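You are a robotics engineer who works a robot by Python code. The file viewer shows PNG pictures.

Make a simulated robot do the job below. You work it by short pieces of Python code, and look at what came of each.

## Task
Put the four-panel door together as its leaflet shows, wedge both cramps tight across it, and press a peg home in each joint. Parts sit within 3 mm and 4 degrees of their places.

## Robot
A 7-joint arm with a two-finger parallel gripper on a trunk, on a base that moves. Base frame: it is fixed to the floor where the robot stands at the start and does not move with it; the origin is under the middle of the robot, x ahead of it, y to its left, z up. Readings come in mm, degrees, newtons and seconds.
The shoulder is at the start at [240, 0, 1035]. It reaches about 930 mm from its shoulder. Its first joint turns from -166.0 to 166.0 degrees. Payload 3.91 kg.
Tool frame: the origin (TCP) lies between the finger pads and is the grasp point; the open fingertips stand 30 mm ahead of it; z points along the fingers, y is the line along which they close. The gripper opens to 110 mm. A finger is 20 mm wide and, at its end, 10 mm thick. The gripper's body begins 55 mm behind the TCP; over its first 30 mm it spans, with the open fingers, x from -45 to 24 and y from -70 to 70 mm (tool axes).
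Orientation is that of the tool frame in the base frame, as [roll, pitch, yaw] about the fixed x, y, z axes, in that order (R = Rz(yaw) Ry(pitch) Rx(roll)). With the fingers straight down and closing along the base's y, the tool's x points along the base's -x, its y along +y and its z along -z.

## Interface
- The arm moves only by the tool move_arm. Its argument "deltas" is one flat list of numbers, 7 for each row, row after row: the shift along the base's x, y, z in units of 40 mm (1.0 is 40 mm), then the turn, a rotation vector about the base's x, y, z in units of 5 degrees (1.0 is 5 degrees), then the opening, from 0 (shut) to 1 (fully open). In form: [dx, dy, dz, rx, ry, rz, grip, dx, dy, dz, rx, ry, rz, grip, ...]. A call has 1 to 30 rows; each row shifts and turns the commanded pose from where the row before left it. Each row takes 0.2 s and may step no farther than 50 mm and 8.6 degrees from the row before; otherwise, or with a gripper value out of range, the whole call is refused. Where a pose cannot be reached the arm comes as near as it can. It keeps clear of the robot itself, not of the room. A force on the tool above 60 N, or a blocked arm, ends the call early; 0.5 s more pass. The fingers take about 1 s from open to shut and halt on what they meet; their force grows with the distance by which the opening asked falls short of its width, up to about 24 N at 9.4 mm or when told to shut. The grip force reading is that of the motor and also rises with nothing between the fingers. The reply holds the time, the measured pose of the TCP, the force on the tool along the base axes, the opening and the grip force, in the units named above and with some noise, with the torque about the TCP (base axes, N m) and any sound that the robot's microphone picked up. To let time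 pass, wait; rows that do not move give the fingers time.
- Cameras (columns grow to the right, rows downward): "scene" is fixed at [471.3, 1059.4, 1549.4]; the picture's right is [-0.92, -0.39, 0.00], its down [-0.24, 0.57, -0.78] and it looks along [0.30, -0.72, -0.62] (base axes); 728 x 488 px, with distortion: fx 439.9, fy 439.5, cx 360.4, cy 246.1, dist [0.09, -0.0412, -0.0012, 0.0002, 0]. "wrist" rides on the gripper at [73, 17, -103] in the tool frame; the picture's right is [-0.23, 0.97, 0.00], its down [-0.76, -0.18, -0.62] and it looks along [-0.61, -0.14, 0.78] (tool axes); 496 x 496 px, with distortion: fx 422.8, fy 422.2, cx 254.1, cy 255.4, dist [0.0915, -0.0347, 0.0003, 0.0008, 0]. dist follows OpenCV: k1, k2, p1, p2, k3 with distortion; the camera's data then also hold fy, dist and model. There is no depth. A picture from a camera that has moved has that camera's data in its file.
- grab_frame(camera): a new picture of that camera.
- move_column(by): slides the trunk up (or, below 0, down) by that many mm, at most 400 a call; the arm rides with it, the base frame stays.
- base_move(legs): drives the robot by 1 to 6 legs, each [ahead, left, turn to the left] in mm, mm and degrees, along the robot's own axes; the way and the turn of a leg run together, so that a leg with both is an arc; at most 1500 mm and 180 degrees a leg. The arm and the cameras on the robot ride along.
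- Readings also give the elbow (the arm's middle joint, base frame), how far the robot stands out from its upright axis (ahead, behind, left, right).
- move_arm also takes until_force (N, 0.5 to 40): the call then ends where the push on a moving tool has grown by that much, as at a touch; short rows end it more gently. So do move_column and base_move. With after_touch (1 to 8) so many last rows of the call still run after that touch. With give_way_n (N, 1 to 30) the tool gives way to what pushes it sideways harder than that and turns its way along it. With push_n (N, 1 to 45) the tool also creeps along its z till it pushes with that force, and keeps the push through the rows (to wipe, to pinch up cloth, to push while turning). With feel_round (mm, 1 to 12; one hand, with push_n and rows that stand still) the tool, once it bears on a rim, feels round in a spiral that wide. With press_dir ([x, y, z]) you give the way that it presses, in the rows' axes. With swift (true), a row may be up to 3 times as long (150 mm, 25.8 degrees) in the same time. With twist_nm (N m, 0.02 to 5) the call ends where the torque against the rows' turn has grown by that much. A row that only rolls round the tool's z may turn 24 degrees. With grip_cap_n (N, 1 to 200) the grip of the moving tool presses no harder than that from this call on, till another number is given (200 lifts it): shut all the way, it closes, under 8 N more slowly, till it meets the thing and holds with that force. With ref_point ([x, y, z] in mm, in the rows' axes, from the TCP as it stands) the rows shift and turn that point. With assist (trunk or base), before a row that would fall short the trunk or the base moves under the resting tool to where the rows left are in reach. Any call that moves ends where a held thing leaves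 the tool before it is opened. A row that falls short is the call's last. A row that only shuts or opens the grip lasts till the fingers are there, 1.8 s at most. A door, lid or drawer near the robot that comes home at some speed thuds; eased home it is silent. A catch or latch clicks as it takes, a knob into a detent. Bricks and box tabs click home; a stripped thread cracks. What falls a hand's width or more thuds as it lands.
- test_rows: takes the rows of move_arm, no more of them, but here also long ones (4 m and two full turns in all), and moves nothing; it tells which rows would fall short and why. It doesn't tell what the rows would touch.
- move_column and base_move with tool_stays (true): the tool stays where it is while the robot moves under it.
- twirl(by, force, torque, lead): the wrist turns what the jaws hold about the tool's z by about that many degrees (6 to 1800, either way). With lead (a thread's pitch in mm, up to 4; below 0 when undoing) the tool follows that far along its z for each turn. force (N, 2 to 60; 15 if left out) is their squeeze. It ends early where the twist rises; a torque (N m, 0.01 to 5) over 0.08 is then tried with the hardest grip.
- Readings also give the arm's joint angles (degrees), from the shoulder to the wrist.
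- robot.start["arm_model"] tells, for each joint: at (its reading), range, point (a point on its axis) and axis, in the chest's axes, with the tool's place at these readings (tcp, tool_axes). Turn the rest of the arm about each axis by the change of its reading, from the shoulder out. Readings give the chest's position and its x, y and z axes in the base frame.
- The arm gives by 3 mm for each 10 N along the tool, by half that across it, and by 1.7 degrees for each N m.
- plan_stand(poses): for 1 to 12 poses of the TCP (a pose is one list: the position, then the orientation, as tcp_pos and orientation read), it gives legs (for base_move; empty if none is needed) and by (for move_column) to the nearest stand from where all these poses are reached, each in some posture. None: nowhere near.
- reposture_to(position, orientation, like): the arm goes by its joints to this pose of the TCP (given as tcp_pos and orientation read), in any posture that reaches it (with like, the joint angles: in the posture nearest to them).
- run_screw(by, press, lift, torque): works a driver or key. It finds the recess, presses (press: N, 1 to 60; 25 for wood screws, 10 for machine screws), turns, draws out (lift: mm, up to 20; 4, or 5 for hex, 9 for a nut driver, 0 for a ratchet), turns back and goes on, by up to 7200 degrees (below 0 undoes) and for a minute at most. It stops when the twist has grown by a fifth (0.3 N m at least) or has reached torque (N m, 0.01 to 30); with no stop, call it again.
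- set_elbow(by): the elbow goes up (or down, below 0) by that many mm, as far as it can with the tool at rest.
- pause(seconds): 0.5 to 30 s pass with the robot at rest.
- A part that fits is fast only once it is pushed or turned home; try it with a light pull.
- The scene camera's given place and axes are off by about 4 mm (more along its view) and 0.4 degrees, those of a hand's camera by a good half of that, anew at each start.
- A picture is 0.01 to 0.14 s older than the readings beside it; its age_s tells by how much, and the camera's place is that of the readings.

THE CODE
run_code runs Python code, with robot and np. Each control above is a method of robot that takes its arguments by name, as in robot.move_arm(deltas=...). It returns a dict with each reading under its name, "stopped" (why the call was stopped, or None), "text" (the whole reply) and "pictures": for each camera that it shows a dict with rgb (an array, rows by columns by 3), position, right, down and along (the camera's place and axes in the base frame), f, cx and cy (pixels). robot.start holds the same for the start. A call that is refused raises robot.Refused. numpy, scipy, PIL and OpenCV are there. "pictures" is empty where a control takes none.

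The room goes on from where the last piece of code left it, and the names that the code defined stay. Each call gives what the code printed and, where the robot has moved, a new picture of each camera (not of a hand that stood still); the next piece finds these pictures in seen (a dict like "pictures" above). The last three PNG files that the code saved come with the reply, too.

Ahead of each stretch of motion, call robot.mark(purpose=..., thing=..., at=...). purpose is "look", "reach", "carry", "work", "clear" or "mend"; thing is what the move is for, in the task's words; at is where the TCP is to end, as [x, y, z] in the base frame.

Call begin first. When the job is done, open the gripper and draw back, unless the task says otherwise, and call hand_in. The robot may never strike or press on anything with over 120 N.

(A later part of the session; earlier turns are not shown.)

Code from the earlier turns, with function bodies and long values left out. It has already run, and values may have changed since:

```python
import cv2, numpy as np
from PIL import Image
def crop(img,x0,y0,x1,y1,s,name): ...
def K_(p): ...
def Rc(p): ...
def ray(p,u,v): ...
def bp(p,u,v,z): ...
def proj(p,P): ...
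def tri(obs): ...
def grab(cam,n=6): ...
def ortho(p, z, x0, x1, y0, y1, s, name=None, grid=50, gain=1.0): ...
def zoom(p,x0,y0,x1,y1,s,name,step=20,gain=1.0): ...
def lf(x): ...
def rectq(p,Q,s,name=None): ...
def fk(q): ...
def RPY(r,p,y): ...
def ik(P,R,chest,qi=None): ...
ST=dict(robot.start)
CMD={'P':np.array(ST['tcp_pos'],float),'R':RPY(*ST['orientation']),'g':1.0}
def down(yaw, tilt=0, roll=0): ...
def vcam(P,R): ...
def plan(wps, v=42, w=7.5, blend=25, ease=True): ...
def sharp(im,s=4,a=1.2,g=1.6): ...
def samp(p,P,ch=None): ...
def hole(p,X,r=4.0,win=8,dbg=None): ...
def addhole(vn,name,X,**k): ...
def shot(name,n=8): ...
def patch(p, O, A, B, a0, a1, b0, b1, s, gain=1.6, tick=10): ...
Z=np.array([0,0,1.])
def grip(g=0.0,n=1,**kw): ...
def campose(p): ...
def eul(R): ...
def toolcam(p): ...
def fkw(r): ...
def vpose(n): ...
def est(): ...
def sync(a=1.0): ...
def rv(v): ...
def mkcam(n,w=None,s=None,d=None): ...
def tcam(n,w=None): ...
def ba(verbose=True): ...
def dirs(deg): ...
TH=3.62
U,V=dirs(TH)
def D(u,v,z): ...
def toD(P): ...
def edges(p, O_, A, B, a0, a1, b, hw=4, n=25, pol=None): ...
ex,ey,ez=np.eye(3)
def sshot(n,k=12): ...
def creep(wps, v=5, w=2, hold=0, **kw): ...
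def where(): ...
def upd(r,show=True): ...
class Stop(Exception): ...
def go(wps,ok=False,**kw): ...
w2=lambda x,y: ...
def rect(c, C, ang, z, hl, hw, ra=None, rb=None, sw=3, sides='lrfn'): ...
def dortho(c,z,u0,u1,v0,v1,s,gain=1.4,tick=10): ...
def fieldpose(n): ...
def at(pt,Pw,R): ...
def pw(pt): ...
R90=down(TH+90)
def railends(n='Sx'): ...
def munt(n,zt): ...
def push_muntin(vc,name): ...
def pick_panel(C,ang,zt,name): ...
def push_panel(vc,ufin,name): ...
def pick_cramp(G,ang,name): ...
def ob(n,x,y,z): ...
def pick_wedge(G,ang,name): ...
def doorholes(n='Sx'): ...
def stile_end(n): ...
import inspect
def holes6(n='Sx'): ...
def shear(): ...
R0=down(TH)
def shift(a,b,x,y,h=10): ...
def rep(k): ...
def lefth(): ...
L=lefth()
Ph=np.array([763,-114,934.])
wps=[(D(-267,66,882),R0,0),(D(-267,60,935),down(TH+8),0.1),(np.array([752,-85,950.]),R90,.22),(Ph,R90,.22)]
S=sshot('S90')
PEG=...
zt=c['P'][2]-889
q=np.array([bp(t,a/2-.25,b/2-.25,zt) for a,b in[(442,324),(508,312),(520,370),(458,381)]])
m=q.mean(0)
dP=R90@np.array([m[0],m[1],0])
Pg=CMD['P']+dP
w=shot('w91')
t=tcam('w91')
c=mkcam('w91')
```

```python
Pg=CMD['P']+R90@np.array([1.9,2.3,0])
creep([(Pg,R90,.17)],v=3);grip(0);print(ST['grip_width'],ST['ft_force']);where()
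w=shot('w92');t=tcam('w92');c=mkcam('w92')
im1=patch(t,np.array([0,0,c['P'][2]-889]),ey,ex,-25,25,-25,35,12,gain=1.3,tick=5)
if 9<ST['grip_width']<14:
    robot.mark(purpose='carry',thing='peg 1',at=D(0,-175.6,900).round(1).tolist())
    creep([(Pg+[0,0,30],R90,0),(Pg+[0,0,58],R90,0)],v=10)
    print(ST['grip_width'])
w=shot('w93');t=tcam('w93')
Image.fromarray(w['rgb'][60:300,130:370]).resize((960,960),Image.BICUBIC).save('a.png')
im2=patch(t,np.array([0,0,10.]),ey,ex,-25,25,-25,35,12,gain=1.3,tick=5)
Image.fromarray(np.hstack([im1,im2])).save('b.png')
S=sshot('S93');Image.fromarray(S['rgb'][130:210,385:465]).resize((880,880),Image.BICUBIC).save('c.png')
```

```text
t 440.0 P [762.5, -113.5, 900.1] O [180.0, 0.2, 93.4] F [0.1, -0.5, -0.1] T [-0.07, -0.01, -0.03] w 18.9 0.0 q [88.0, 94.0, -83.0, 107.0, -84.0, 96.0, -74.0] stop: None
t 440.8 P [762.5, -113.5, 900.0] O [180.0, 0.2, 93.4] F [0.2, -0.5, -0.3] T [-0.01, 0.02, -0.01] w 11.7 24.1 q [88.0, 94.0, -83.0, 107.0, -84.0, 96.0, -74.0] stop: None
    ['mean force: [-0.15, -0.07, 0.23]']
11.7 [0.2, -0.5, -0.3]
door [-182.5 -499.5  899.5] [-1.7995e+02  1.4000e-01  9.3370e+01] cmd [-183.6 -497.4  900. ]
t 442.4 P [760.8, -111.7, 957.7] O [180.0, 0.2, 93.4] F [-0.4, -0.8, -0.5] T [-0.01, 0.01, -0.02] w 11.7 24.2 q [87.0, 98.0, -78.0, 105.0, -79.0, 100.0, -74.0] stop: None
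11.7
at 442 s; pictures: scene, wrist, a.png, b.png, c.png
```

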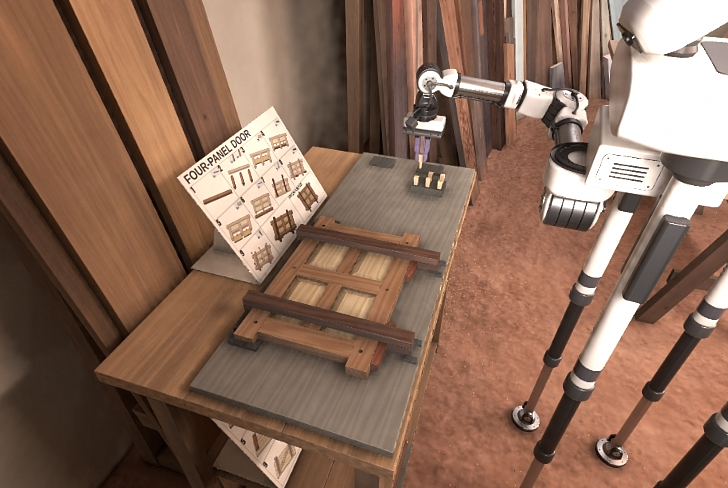

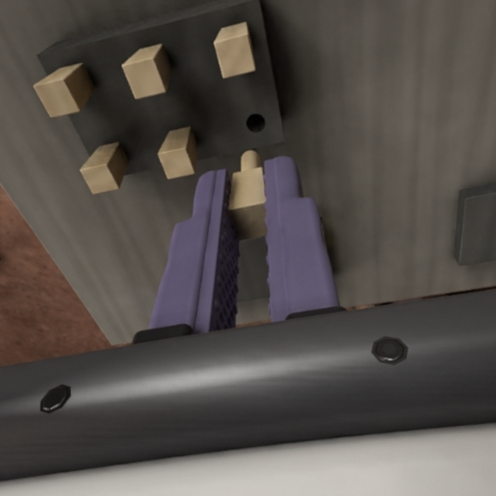

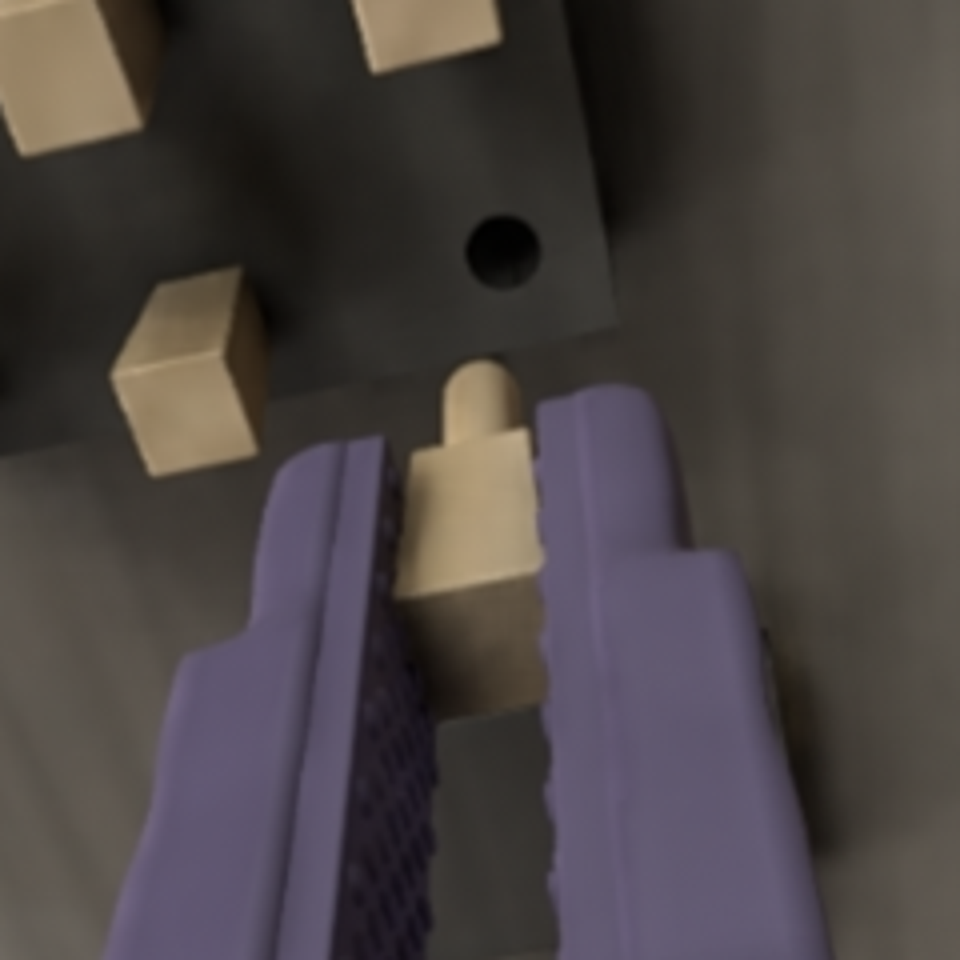

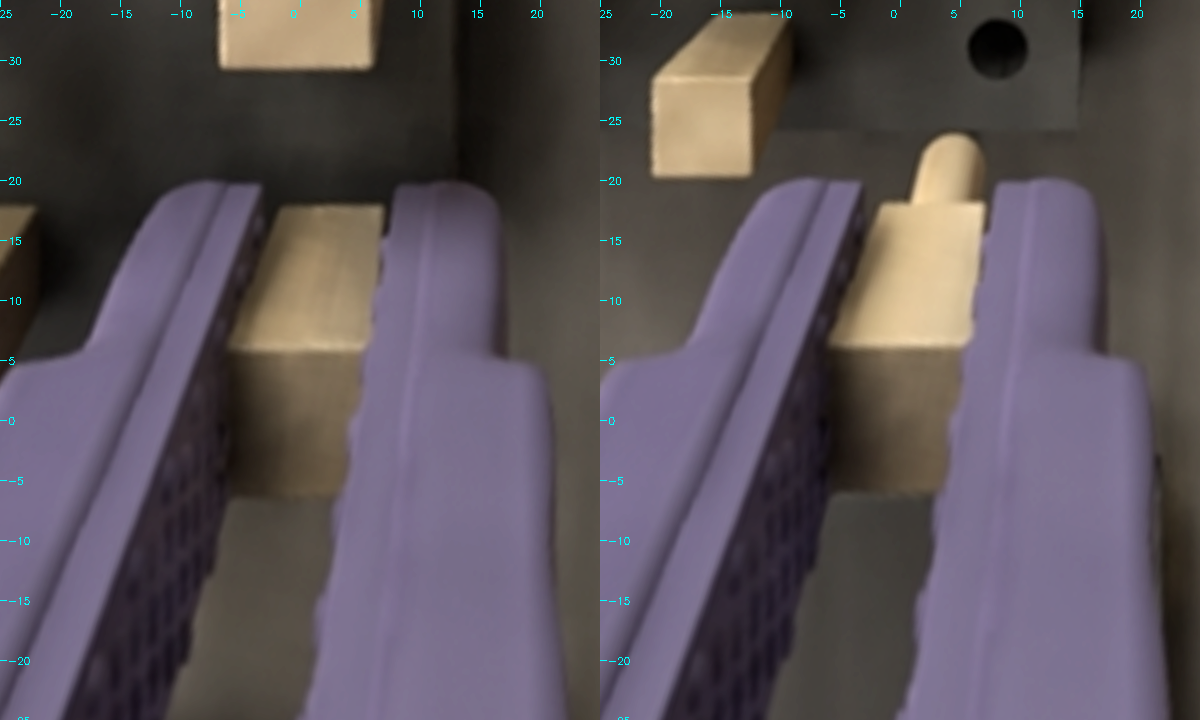

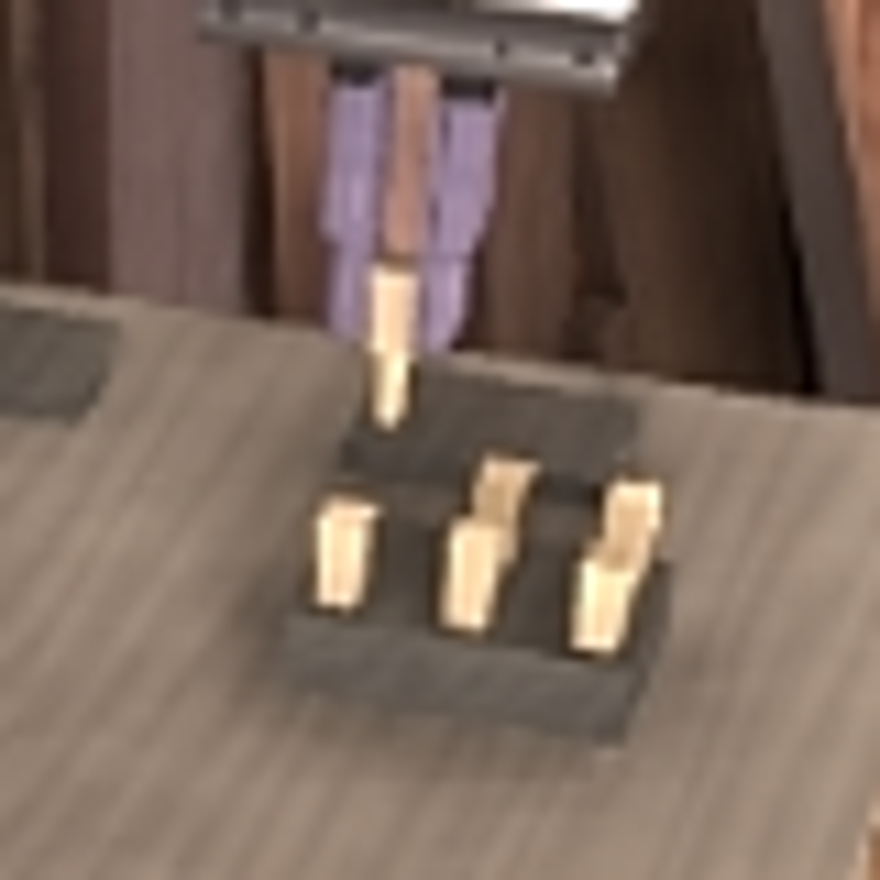

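```python
HOLE={'FR':D(-0.2,-175.5,863.3),'FM':D(0,3.4,863.3),'FL':D(.3,182,863.3),'NR':D(-227.2,-174.2,863.3),'NM':D(-227.0,4.6,863.3),'NL':D(-226.5,183.1,863.3)}
def apex(n):
    # outline of the peg's shank and head, drawn on the plane z=10 of the tool
    t=tcam(n);xs=np.arange(30,19,-.1);ys=np.arange(-3,12,.1);X,Y=np.meshgrid(xs,ys,indexing='ij')
    return samp(t,np.stack([X,Y,X*0+10],-1)),xs,ys
def holeT(n,H):
    c=mkcam(n);h,r,uv=hole(c,H,win=5);t=tcam(n)
    hT=c['R'].T@(h-c['P']);return h,r,hT,c
H=HOLE['FR'];P1=np.r_[H[:2],942]
go([(np.r_[H[:2]-[8,18],958],R90,0),(P1,R90,0)],v=36);print(ST['grip_width']);where()
w=shot('w94');h,r,hT,c=holeT('w94',H);print(toD(h).round(1),r,hT.round(2),toD(c['P']).round(1))
Image.fromarray(w['rgb'][60:300,130:370]).resize((960,960),Image.BICUBIC).save('a.png')
Image.fromarray(patch(tcam('w94'),np.array([0,0,10.]),ey,ex,-15,20,-10,38,20,gain=1.3,tick=2)).save('b.png')
```

```text
t 445.3 P [926.1, 218.8, 940.0] O [-179.9, 0.2, 93.4] F [0.5, 0.2, -0.1] T [-0.02, -0.02, -0.01] w 11.7 24.3 q [38.0, 102.0, -86.0, 86.0, -78.0, 94.0, -44.0] stop: None
11.7
door [   2.1 -177.8  939.9] [-179.94    0.23   93.37] cmd [-2.000e-01 -1.755e+02  9.420e+02]
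[ 1.000e-01 -1.761e+02  8.633e+02] 3.980954177722299 [ 1.97 -1.91 76.55] [   2.1 -177.8  939.9]
at 445 s; pictures: scene, wrist, a.png, b.png
```

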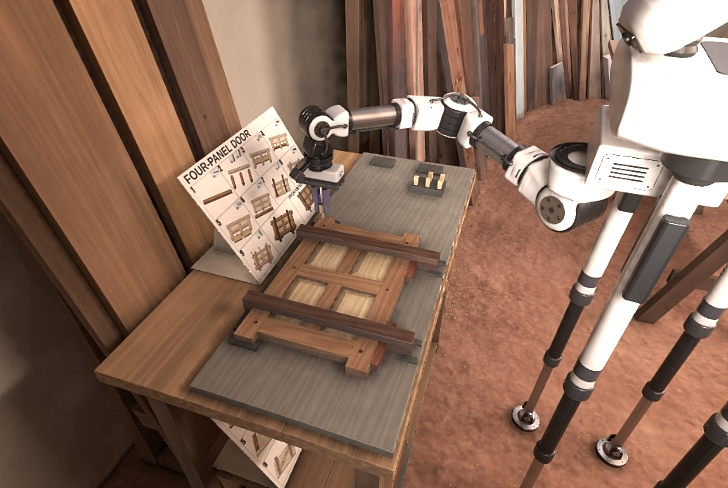

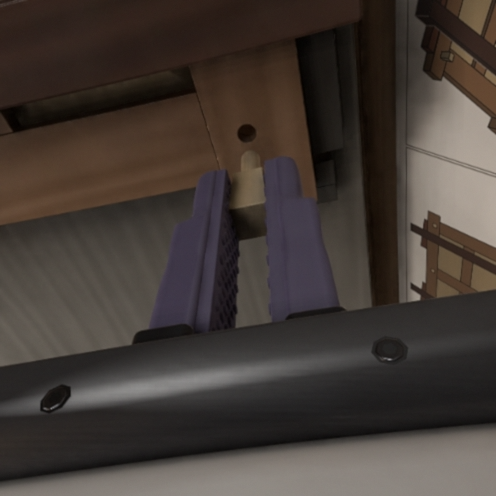

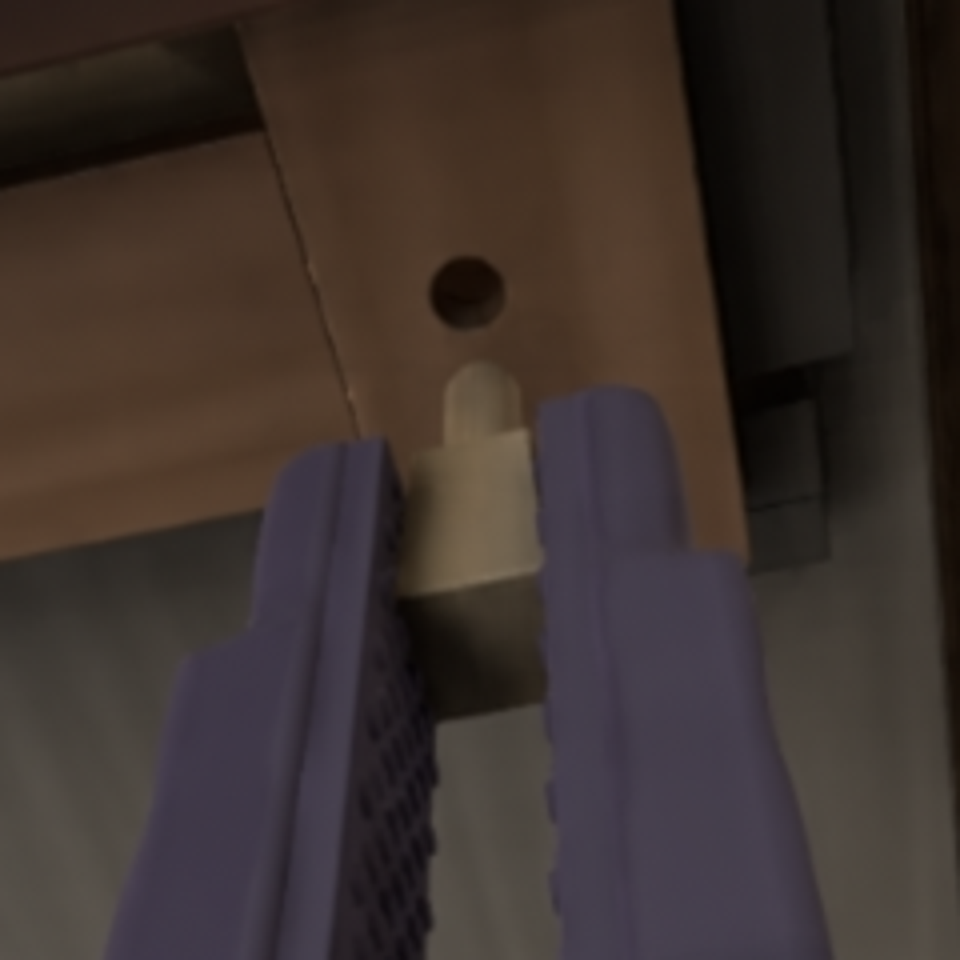

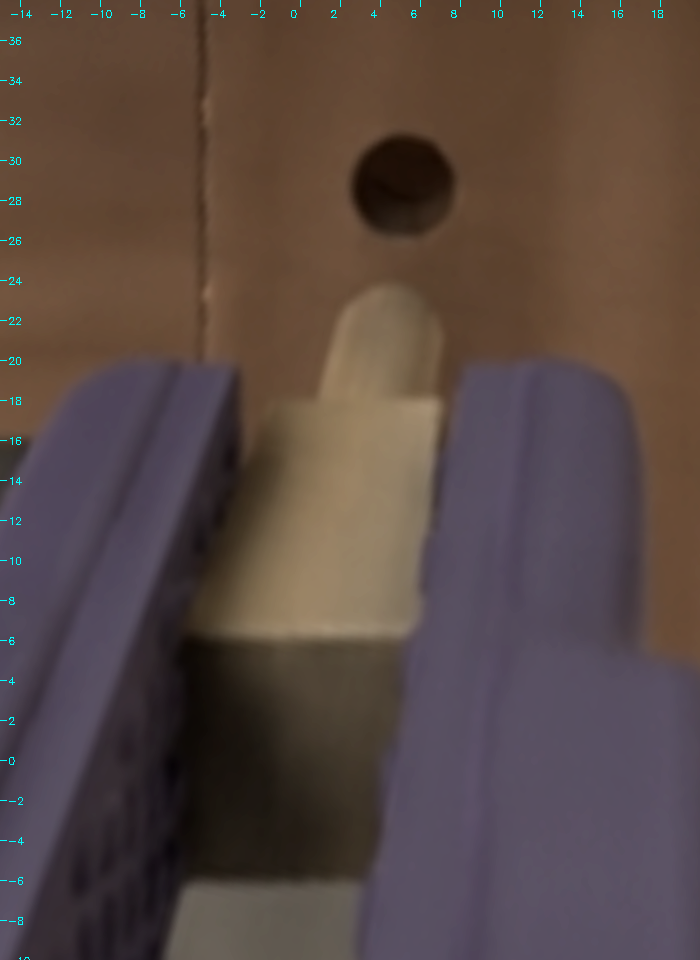

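```python
tipP=np.array([0,-.7,57.])
def arcfit(n,h0,r=4.0,dbg=None):
    # hole centre from the part of its rim that the peg doesn't hide (the side toward the camera)
    c=mkcam(n);A=c['R'][:,0].copy();A[2]=0;A/=np.linalg.norm(A);B=np.cross(Z,A)
    an=np.radians(np.arange(-55,56,5));C=np.cos(an)[:,None]*A+np.sin(an)[:,None]*B
    g=np.arange(-3,3.01,.1);gx,gy=np.meshgrid(g,g,indexing='ij');Q=h0+gx[...,None]*A+gy[...,None]*B
    sc=(samp(c,Q[:,:,None]+C*(r+.45))-samp(c,Q[:,:,None]+C*(r-.45))).mean(-1)
    i,j=np.unravel_index(np.argmax(sc),sc.shape);h=Q[i,j]
    hT=c['R'].T@(h-c['P'])
    if dbg:
        t=tcam(n);im=patch(t,np.array([0,0,hT[2]]),ey,ex,-12,12,-12,12,25,gain=2,tick=2)
        cv2.circle(im,(int((hT[1]+12)*25),int((12-hT[0])*25)),int(r*25),(0,255,0),1);Image.fromarray(im).save(dbg)
    return h,hT,sc.max(),c
d=c['R']@(hT-tipP);print(d)
P2=CMD['P']+np.r_[d[:2],0];P2[2]=928
creep([(P2,R90,0)],v=5)
w=shot('w95');h2,hT2,sc,c=arcfit('w95',h,dbg='a.png');print(toD(h2).round(1),hT2.round(2),sc,toD(c['P']).round(1),(c['R']@(hT2-tipP)).round(2))
```

```text
[ -1.33961102   1.81285624 -19.55588602]
t 446.3 P [924.6, 220.8, 926.6] O [180.0, 0.2, 93.4] F [0.7, 0.0, -0.7] T [0.0, 0.03, 0.01] w 11.7 24.0 q [38.0, 101.0, -87.0, 87.0, -79.0, 93.0, -44.0] stop: None
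[-3.000e-01 -1.760e+02  8.633e+02] [-0.59 -0.26 63.5 ] 33.80321 [  -0.  -175.2  926.8] [ 0.48 -0.59 -6.5 ]
at 446 s; pictures: scene, wrist, a.png
```

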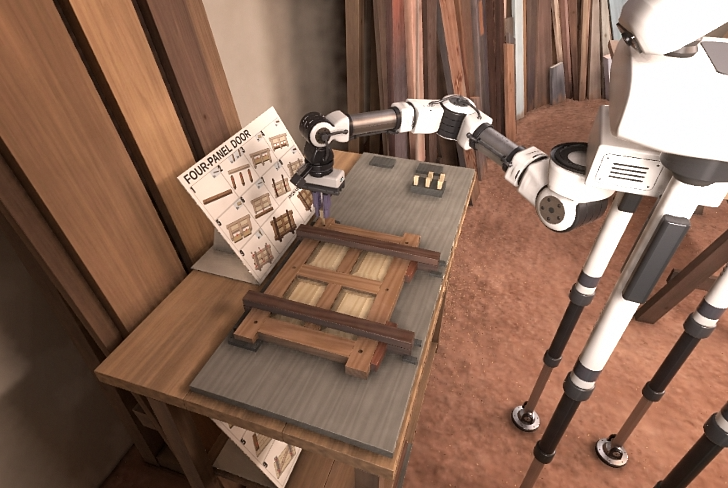

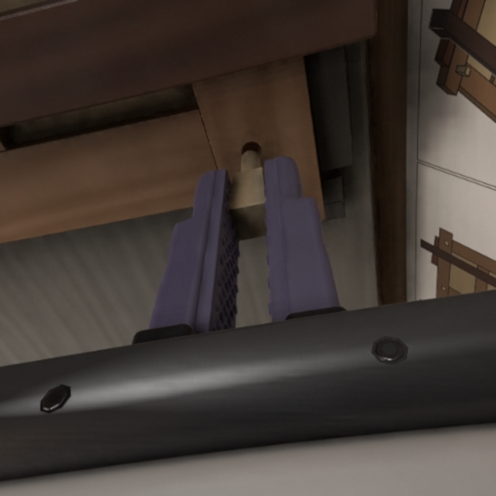

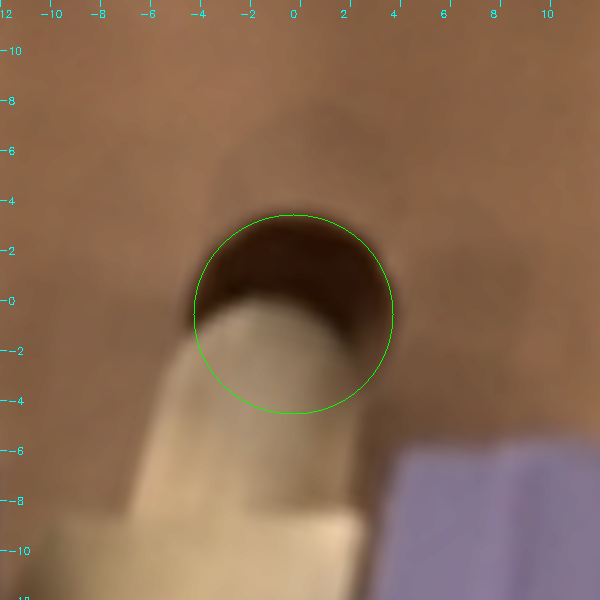

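```python
d=c['R']@(hT2-tipP);P3=CMD['P']+np.r_[d[:2],0]
robot.mark(purpose='work',thing='peg 1',at=np.r_[H[:2],899.5].round(1).tolist())
r=creep([(np.r_[P3[:2],924],R90,0),(np.r_[P3[:2],899],R90,0)],v=3,until_force=8);where()
w=shot('w96');c=mkcam('w96')
Image.fromarray(patch(tcam('w96'),np.array([0,0,10.]),ey,ex,-15,20,-10,38,20,gain=1.6,tick=2)).save('b.png')
```

```text
t 449.0 P [924.7, 221.0, 906.6] O [179.9, 0.0, 93.5] F [-0.6, 2.4, 0.5] T [0.11, 0.03, -0.01] w 11.7 23.7 q [38.0, 100.0, -89.0, 88.0, -80.0, 92.0, -43.0] stop: stopped in row 11: the force on the tool changed by as much as was asked; the commanded pose now lies on the row's line, as far along as the tool got
door [ 6.000e-01 -1.754e+02  9.063e+02] [-1.7995e+02 -4.0000e-02  9.3450e+01] cmd [ 6.000e-01 -1.754e+02  9.063e+02]
at 449 s; pictures: scene, wrist, b.png
```

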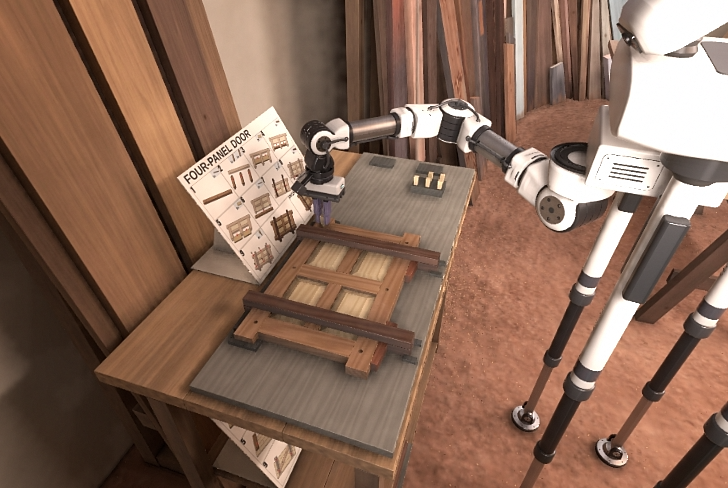

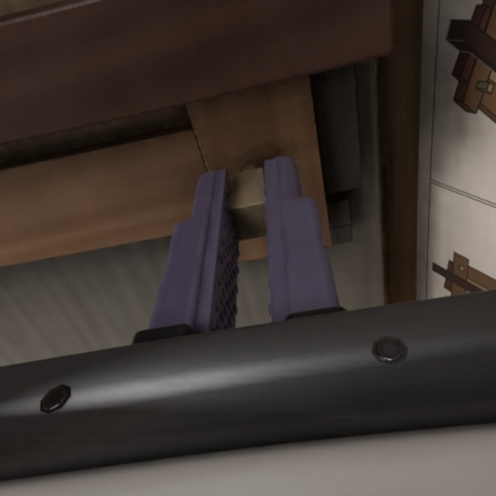

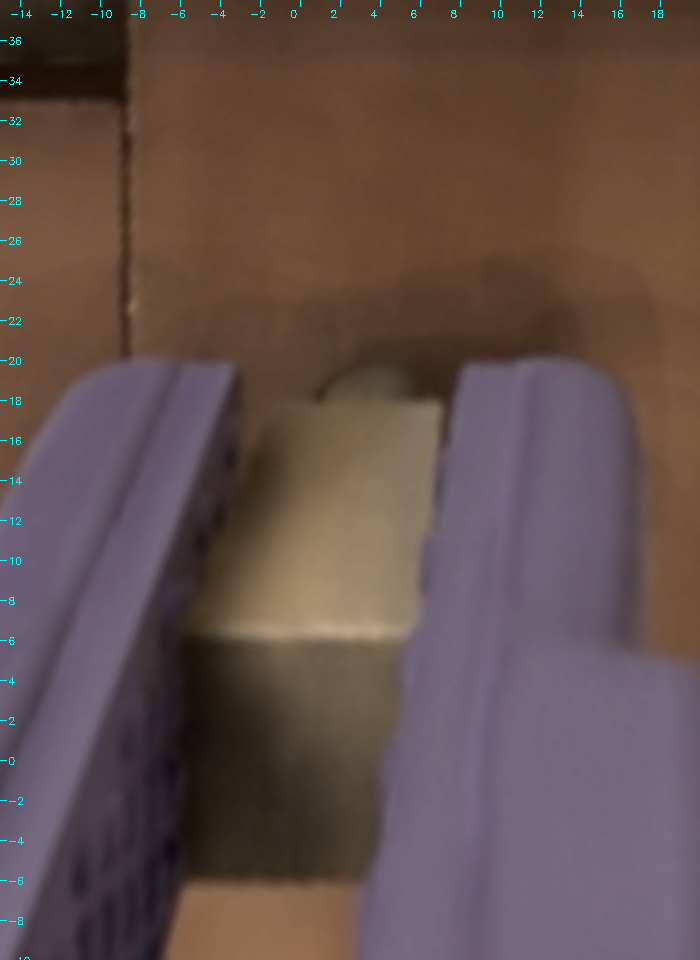

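```python
def st(tag):
    P,R=est();print(tag,toD(P).round(1),'cmd z',CMD['P'][2].round(1),'F',ST['ft_force'],'w',ST['grip_width'],[l for l in ST['text'].split('\n') if 'ound' in l or 'lick' in l])
for k,zc in enumerate((898,894,891.5)):
    r=creep([(np.r_[CMD['P'][:2],zc],R90,0)],v=2.2,hold=2);st(k)
    if ST['ft_force'][2]>24 or r['stopped']:break
print(ST['text'])
w=shot('w97');c=mkcam('w97')
Image.fromarray(patch(tcam('w97'),np.array([0,0,10.]),ey,ex,-15,20,-10,38,20,gain=1.6,tick=2)).save('b.png')
```

```text
t 450.2 P [925.6, 221.5, 905.5] O [179.7, 0.2, 93.4] F [-0.5, 0.2, 12.9] T [0.02, 0.01, 0.01] w 11.7 24.6 q [38.0, 99.0, -89.0, 88.0, -81.0, 91.0, -43.0] stop: None
    ['mean force: [-0.69, 0.55, 14.28]']
0 [ 6.000e-01 -1.757e+02  9.058e+02] cmd z 898.0 F [-0.5, 0.2, 12.9] w 11.7 []
t 451.1 P [925.5, 220.9, 902.7] O [179.8, 0.3, 93.4] F [-1.5, -0.5, 13.7] T [0.0, 0.07, -0.01] w 11.7 23.9 q [38.0, 99.0, -89.0, 88.0, -81.0, 91.0, -43.0] stop: None
    ['mean force: [-1.83, -0.01, 14.72]']
1 [   1.1 -175.9  902.1] cmd z 894.0 F [-1.5, -0.5, 13.7] w 11.7 []
t 452.0 P [924.0, 220.5, 897.8] O [179.7, 0.2, 93.4] F [-0.8, 1.5, 13.9] T [0.02, 0.03, 0.01] w 11.7 24.1 q [38.0, 99.0, -89.0, 88.0, -81.0, 91.0, -43.0] stop: None
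    ['mean force: [-0.24, 0.3, 14.11]', 'heard: snap']
2 [ 1.000e-01 -1.759e+02  8.986e+02] cmd z 891.5 F [-0.8, 1.5, 13.9] w 11.7 []
t: 452.0
tcp_pos: [924.0, 220.5, 897.8]
orientation: [179.7, 0.2, 93.4]
ft_force: [-0.8, 1.5, 13.9]
mean force: [-0.24, 0.3, 14.11]
wrist_torque: [0.02, 0.03, 0.01]
grip_width: 11.7
grasp_force: 24.1
joint angles: [37.9, 99.0, -89.2, 88.1, -81.3, 91.0, -43.2]
elbow: [666.9, -34.8, 1090.7]
trunk travel left (down, up): [-549.0, 133.0]
robot x, y, heading: [126.2, 160.0, -0.2]
stands out: [856.0, 340.0, 340.0, 340.0]
chest position: [264.3, 158.1, 1035.2]
chest axes: [[1.0, -0.0036, 0.0013], [0.0036, 1.0, 0.0001], [-0.0013, -0.0001, 1.0]]
heard: snap
at 452 s; pictures: scene, wrist, b.png
```

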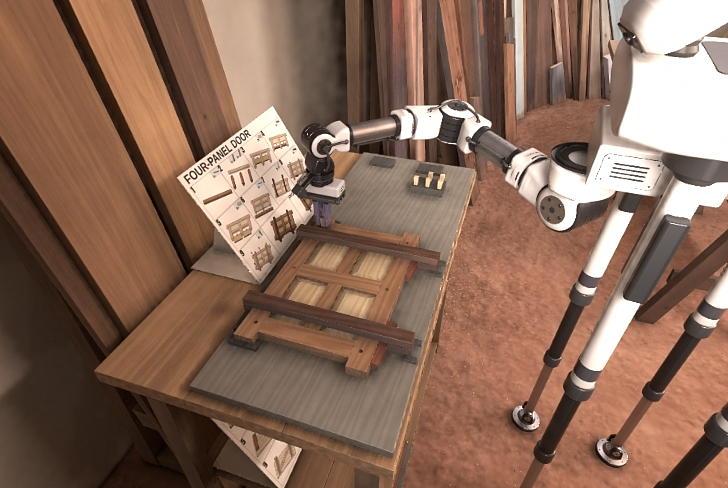

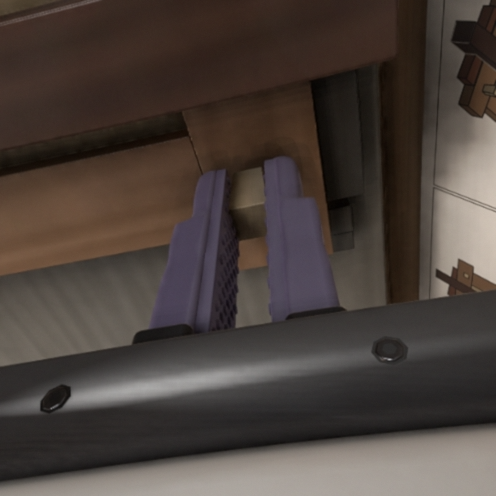

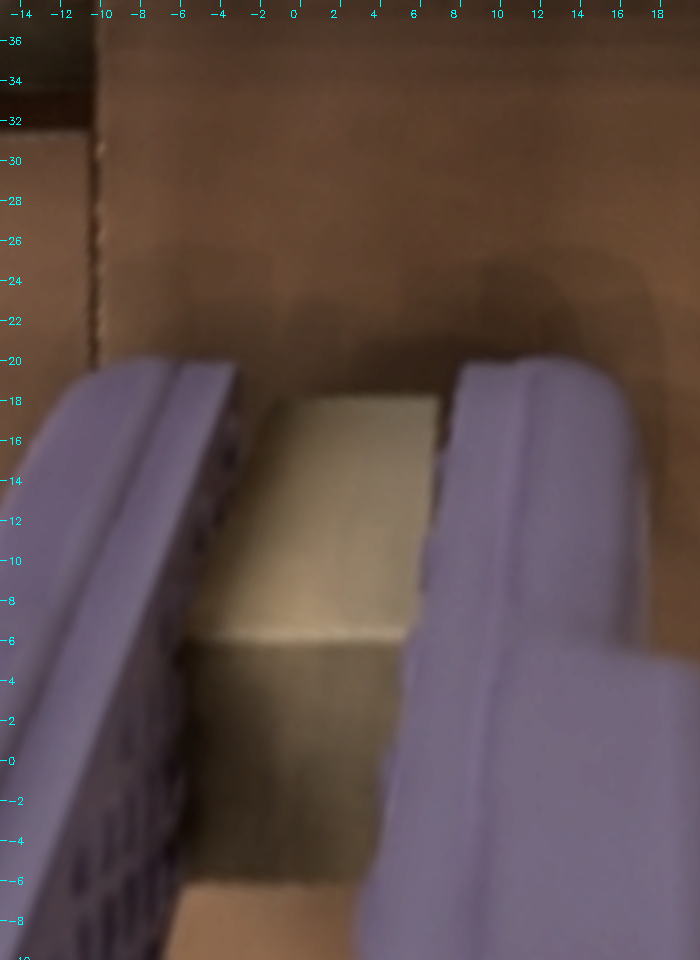

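```python
r=creep([(np.r_[CMD['P'][:2],888],R90,0)],v=2,hold=2);st('seat')
r=creep([(np.r_[CMD['P'][:2],903],R90,0)],v=4,hold=2);st('pull')
w=shot('w98');c=mkcam('w98')
Image.fromarray(patch(tcam('w98'),np.array([0,0,10.]),ey,ex,-15,20,-10,38,20,gain=1.6,tick=2)).save('b.png')
```

```text
t 453.0 P [924.0, 220.7, 898.4] O [179.6, 0.1, 93.8] F [-0.7, 2.1, 18.2] T [0.01, 0.01, -0.06] w 11.7 24.0 q [38.0, 99.0, -89.0, 88.0, -82.0, 91.0, -44.0] stop: None
    ['mean force: [-0.01, 2.52, 19.35]']
seat [   0.  -176.3  898.7] cmd z 888.0 F [-0.7, 2.1, 18.2] w 11.7 []
t 454.2 P [924.4, 220.0, 899.6] O [-179.9, 0.3, 93.9] F [-1.0, 2.0, -8.0] T [0.02, 0.02, 0.03] w 11.7 24.1 q [38.0, 99.0, -89.0, 88.0, -81.0, 91.0, -44.0] stop: None
    ['mean force: [-0.91, 1.62, -7.26]']
pull [ 1.000e-01 -1.764e+02  8.996e+02] cmd z 903.0 F [-1.0, 2.0, -8.0] w 11.7 []
at 454 s; pictures: scene, wrist, b.png
```

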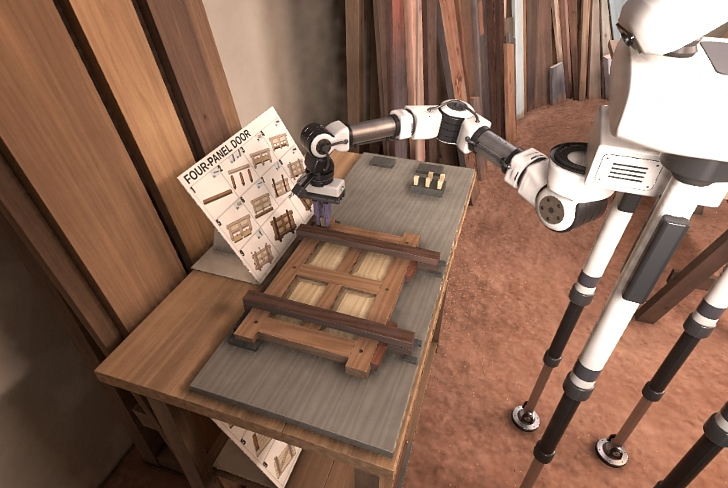

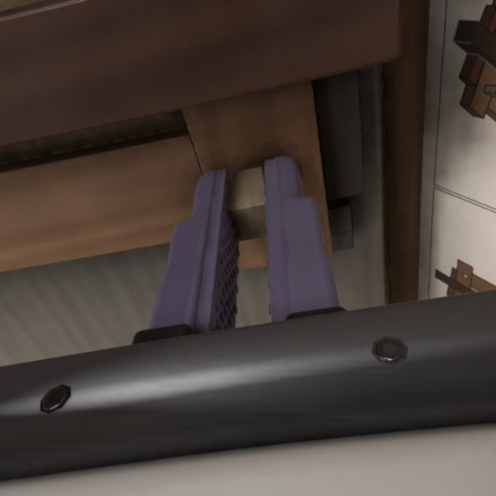

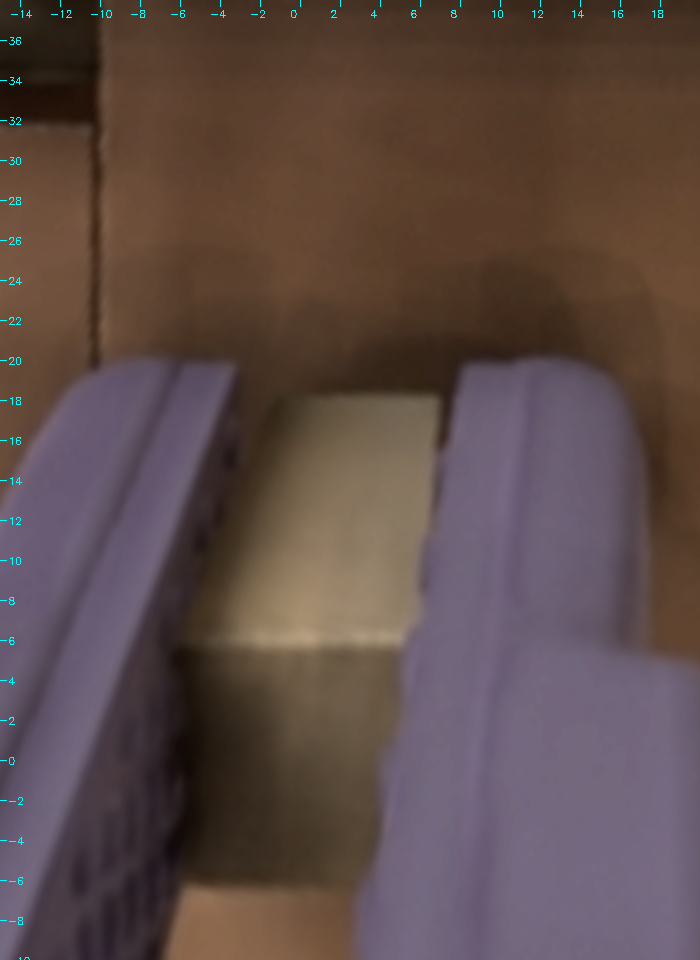

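```python
def headfit(n,XY,z=889.,a=6.2,dbg=None,win=5):
    c=mkcam(n);A=c['R'][:,0].copy();A[2]=0;A/=np.linalg.norm(A);B=np.cross(Z,A)
    s=np.linspace(-4.5,4.5,10)[:,None];g=np.arange(-win,win+.01,.15);gx,gy=np.meshgrid(g,g,indexing='ij')
    Q=np.r_[XY,z]+gx[...,None]*A+gy[...,None]*B;sc=0
    for nrm,tn in((-A,B),(B,A),(-B,A)):
        sc=sc+(samp(c,Q[:,:,None]+nrm*(a-.5)+s*tn)-samp(c,Q[:,:,None]+nrm*(a+.5)+s*tn)).mean(-1)
    i,j=np.unravel_index(np.argmax(sc),sc.shape);h=Q[i,j];hT=c['R'].T@(h-c['P'])
    im=patch(tcam(n),np.array([0,0,hT[2]]),ey,ex,-20,20,-20,25,10,gain=1.3,tick=5)
    cv2.rectangle(im,(int((hT[1]-a+20)*10),int((25-hT[0]-a)*10)),(int((hT[1]+a+20)*10),int((25-hT[0]+a)*10)),(0,255,0),1)
    if dbg is not None: dbg.append(im)
    return h,hT,sc.max(),c
NS=[100]
def nshot():
    NS[0]+=1;n='w%d'%NS[0];shot(n);return n
def release(name):
    P=CMD['P'].copy();Pe=est()[0]
    robot.mark(purpose='clear',thing=name,at=np.r_[P[:2],930].round(1).tolist())
    grip(.22)
    return P
def to_peg(key,name,P):
    XY=np.array(PEG[key]);d=XY-P[:2];d/=np.linalg.norm(d)
    go([(np.r_[P[:2],928],R90,.22)],v=18) if False else None
    robot.mark(purpose='reach',thing=name,at=np.r_[XY,900].round(1).tolist())
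    go([(np.r_[P[:2],940],R90,.22),(np.r_[XY-d*25,944],R90,.22),(np.r_[XY,930],R90,.22)],v=42)
def take(key,dbg):
    XY=np.array(PEG[key])
    h,hT,sc,c=headfit(nshot(),XY,dbg=dbg);print('hover',h.round(1),hT.round(1),round(sc))
    assert sc>60 and np.hypot(*hT[:2])<6.5
    d=c['R']@np.r_[hT[:2],0];Pg=CMD['P']+d;Pg[2]=900
    creep([(np.r_[Pg[:2],920],R90,.22),(Pg,R90,.22)],v=10)
    h,hT,sc,c=headfit(nshot(),h[:2],dbg=dbg);print('down',h.round(1),hT.round(1),round(sc))
    assert sc>60 and np.hypot(*hT[:2])<4.5
    d=c['R']@np.r_[hT[:2],0]
    creep([(CMD['P']+np.r_[d[:2],0],R90,.17)],v=4);grip(0)
    assert 10<ST['grip_width']<13.5
P=release('peg 1');to_peg('FL','peg 2',P)
dbg=[];h,hT,sc,c=headfit(nshot(),np.array(PEG['FL']),dbg=dbg);print(h,hT,sc)
Image.fromarray(np.hstack(dbg)).save('a.png')
S=sshot('S99');Image.fromarray(S['rgb'][190:290,280:380]).resize((900,900),Image.BICUBIC).save('c.png')
```

```text
t 455.9 P [924.4, 220.1, 899.9] O [-180.0, 0.3, 93.9] F [0.4, -0.2, 0.5] T [-0.02, 0.0, 0.01] w 25.0 0.1 q [38.0, 99.0, -89.0, 88.0, -81.0, 91.0, -44.0] stop: None
    ['mean force: [-0.28, 0.28, -0.09]']
t 458.7 P [760.3, -77.2, 930.7] O [-180.0, 0.3, 93.9] F [-0.5, 0.0, -0.1] T [-0.02, -0.01, -0.03] w 25.0 0.1 q [86.0, 98.0, -81.0, 110.0, -79.0, 96.0, -69.0] stop: None
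[760.06551976 -79.27499896 889.        ] [-1.7404832  -0.31854352 41.27734699] 216.30954
at 459 s; pictures: scene, wrist, a.png, c.png
```

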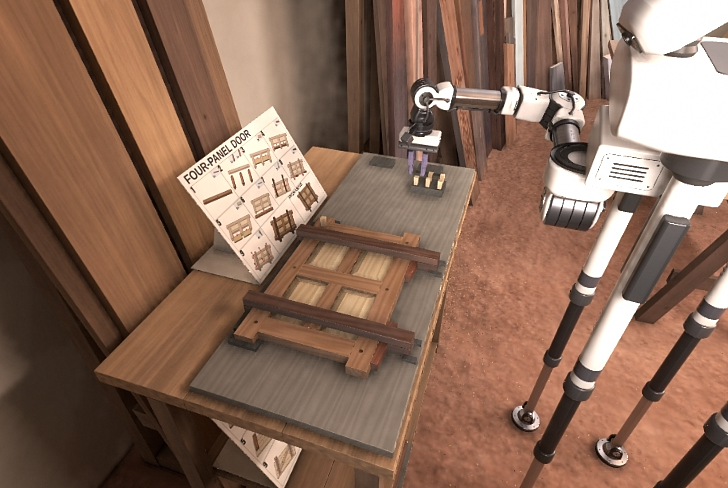

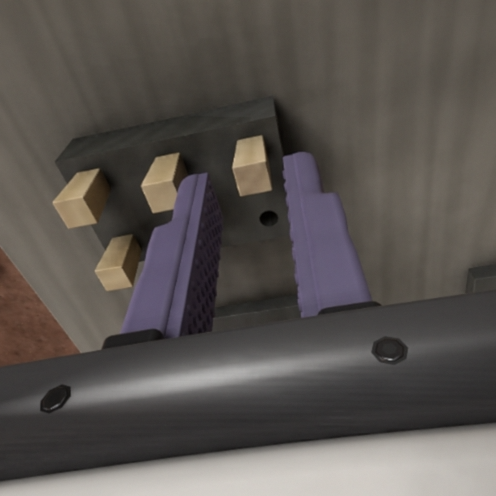

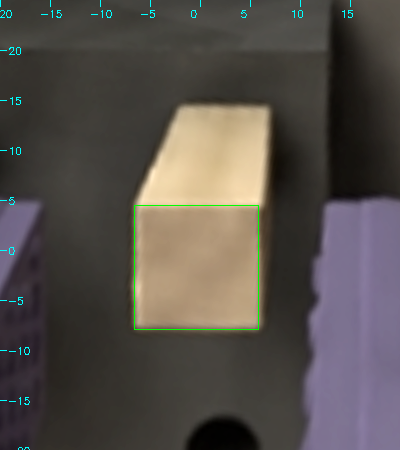

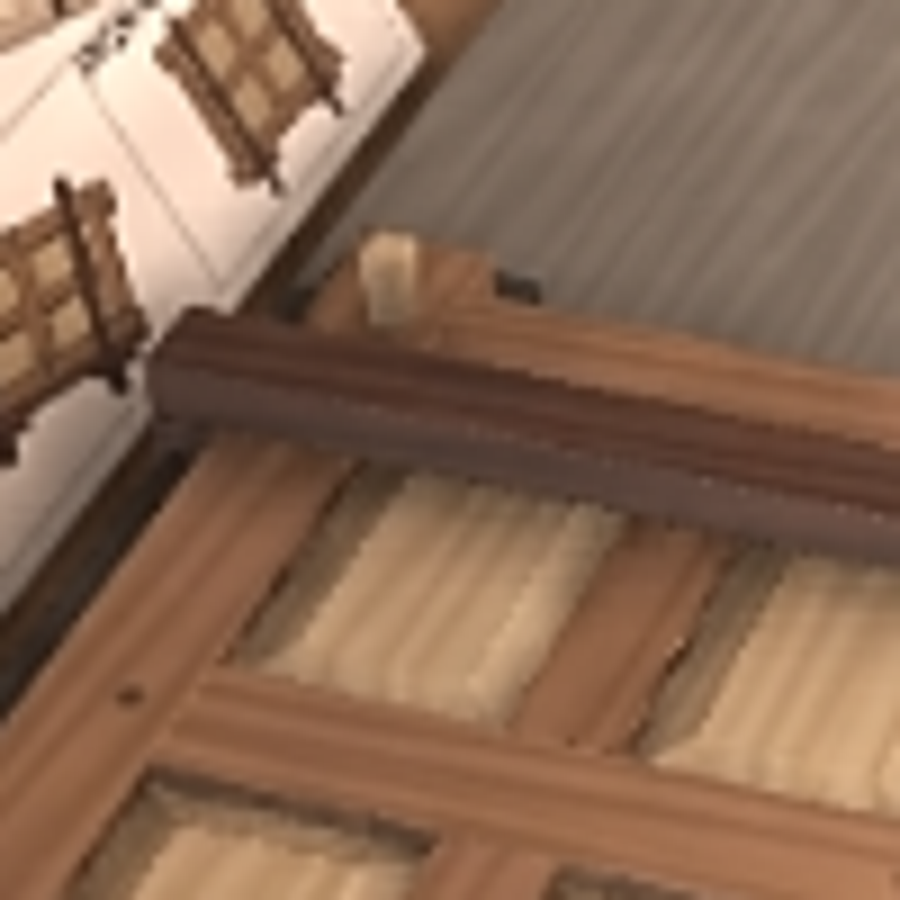

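```python
def tipfit(n,dbg=None,zt=56.2):
    t=tcam(n);an=np.radians(np.arange(-100,101,5));C=np.cos(an)[:,None]*ex+np.sin(an)[:,None]*ey
    g=np.arange(-4,4.01,.1);gx,gy=np.meshgrid(g,g,indexing='ij');Q=np.stack([gx,gy,0*gx+zt],-1);r=3.73
    sc=(samp(t,Q[:,:,None]+C*(r-.45))-samp(t,Q[:,:,None]+C*(r+.45))).mean(-1)
    i,j=np.unravel_index(np.argmax(sc),sc.shape);q=Q[i,j]
    if dbg is not None:
        im=patch(t,np.array([0,0,zt]),ey,ex,-20,20,-35,10,10,gain=1.3,tick=5);cv2.circle(im,(int((q[1]+20)*10),int((10-q[0])*10)),int(r*10),(0,255,0),1);dbg.append(im)
    return q,sc.max()
print('check on peg 1',tipfit('w93'))
def lift_carry(hk,name,dbg):
    H=HOLE[hk];P=CMD['P'].copy()
    robot.mark(purpose='carry',thing=name,at=np.r_[H[:2],900].round(1).tolist())
    creep([(P+[0,0,30],R90,0),(P+[0,0,60],R90,0)],v=12)
    assert 10<ST['grip_width']<13.5,'peg lost'
    q,sc=tipfit(nshot(),dbg);print('tip',q.round(1),round(sc))
    assert sc>15 and np.hypot(*q[:2])<3
    d=H[:2]-P[:2];d/=np.linalg.norm(d)
    go([(np.r_[H[:2]-d*18,959],R90,0),(np.r_[H[:2],942],R90,0)],v=38)
    assert 10<ST['grip_width']<13.5,'peg lost'
    n=nshot();h,r,hT,c=holeT(n,H);print('hole',toD(h).round(1),round(r,2),hT.round(2))
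    dbg.append(patch(tcam(n),np.array([0,0,56.2]),ey,ex,-20,20,-25,20,10,gain=1.8,tick=5))
    return q,h,hT,c
dbg=[];take('FL',dbg);q,h,hT,c=lift_carry('FM','peg 2',dbg)
Image.fromarray(np.hstack(dbg)).save('a.png')
```

```text
check on peg 1 (array([-0.6, -0.8, 56.2]), np.float32(67.89845))
hover [760.1 -79.3 889. ] [-1.7 -0.3 41.3] 213
t 459.9 P [759.5, -79.3, 899.4] O [-180.0, 0.3, 93.9] F [0.2, -0.3, 0.4] T [-0.01, 0.01, 0.0] w 25.0 0.1 q [87.0, 96.0, -84.0, 111.0, -82.0, 94.0, -69.0] stop: None
down [759.9 -78.9 889. ] [ 0.9  0.1 10.3] 215
t 460.8 P [760.9, -79.6, 900.2] O [-180.0, 0.3, 93.9] F [0.2, 0.5, -0.2] T [0.0, 0.04, 0.02] w 18.7 0.0 q [87.0, 96.0, -84.0, 111.0, -82.0, 94.0, -69.0] stop: None
t 461.6 P [760.9, -79.7, 900.1] O [-180.0, 0.3, 93.9] F [-0.2, -0.1, -0.2] T [-0.02, 0.03, 0.01] w 11.7 24.4 q [87.0, 96.0, -84.0, 111.0, -82.0, 94.0, -69.0] stop: None
    ['mean force: [0.02, -0.08, -0.1]']
t 463.2 P [761.5, -79.5, 962.3] O [-180.0, 0.3, 94.0] F [-0.1, 0.4, 0.2] T [-0.03, 0.0, 0.0] w 11.7 24.2 q [86.0, 101.0, -78.0, 108.0, -76.0, 98.0, -70.0] stop: None
tip [ 0.7  0.8 56.2] 63
t 466.8 P [912.7, 399.5, 941.9] O [-180.0, 0.3, 93.9] F [0.1, 0.2, 0.1] T [-0.02, 0.01, -0.05] w 11.7 23.9 q [15.0, 104.0, -91.0, 77.0, -76.0, 92.0, -32.0] stop: None
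hole [  1.3   2.7 863.3] 3.98 [-0.12  1.44 78.68]
at 467 s; pictures: scene, wrist, a.png
```

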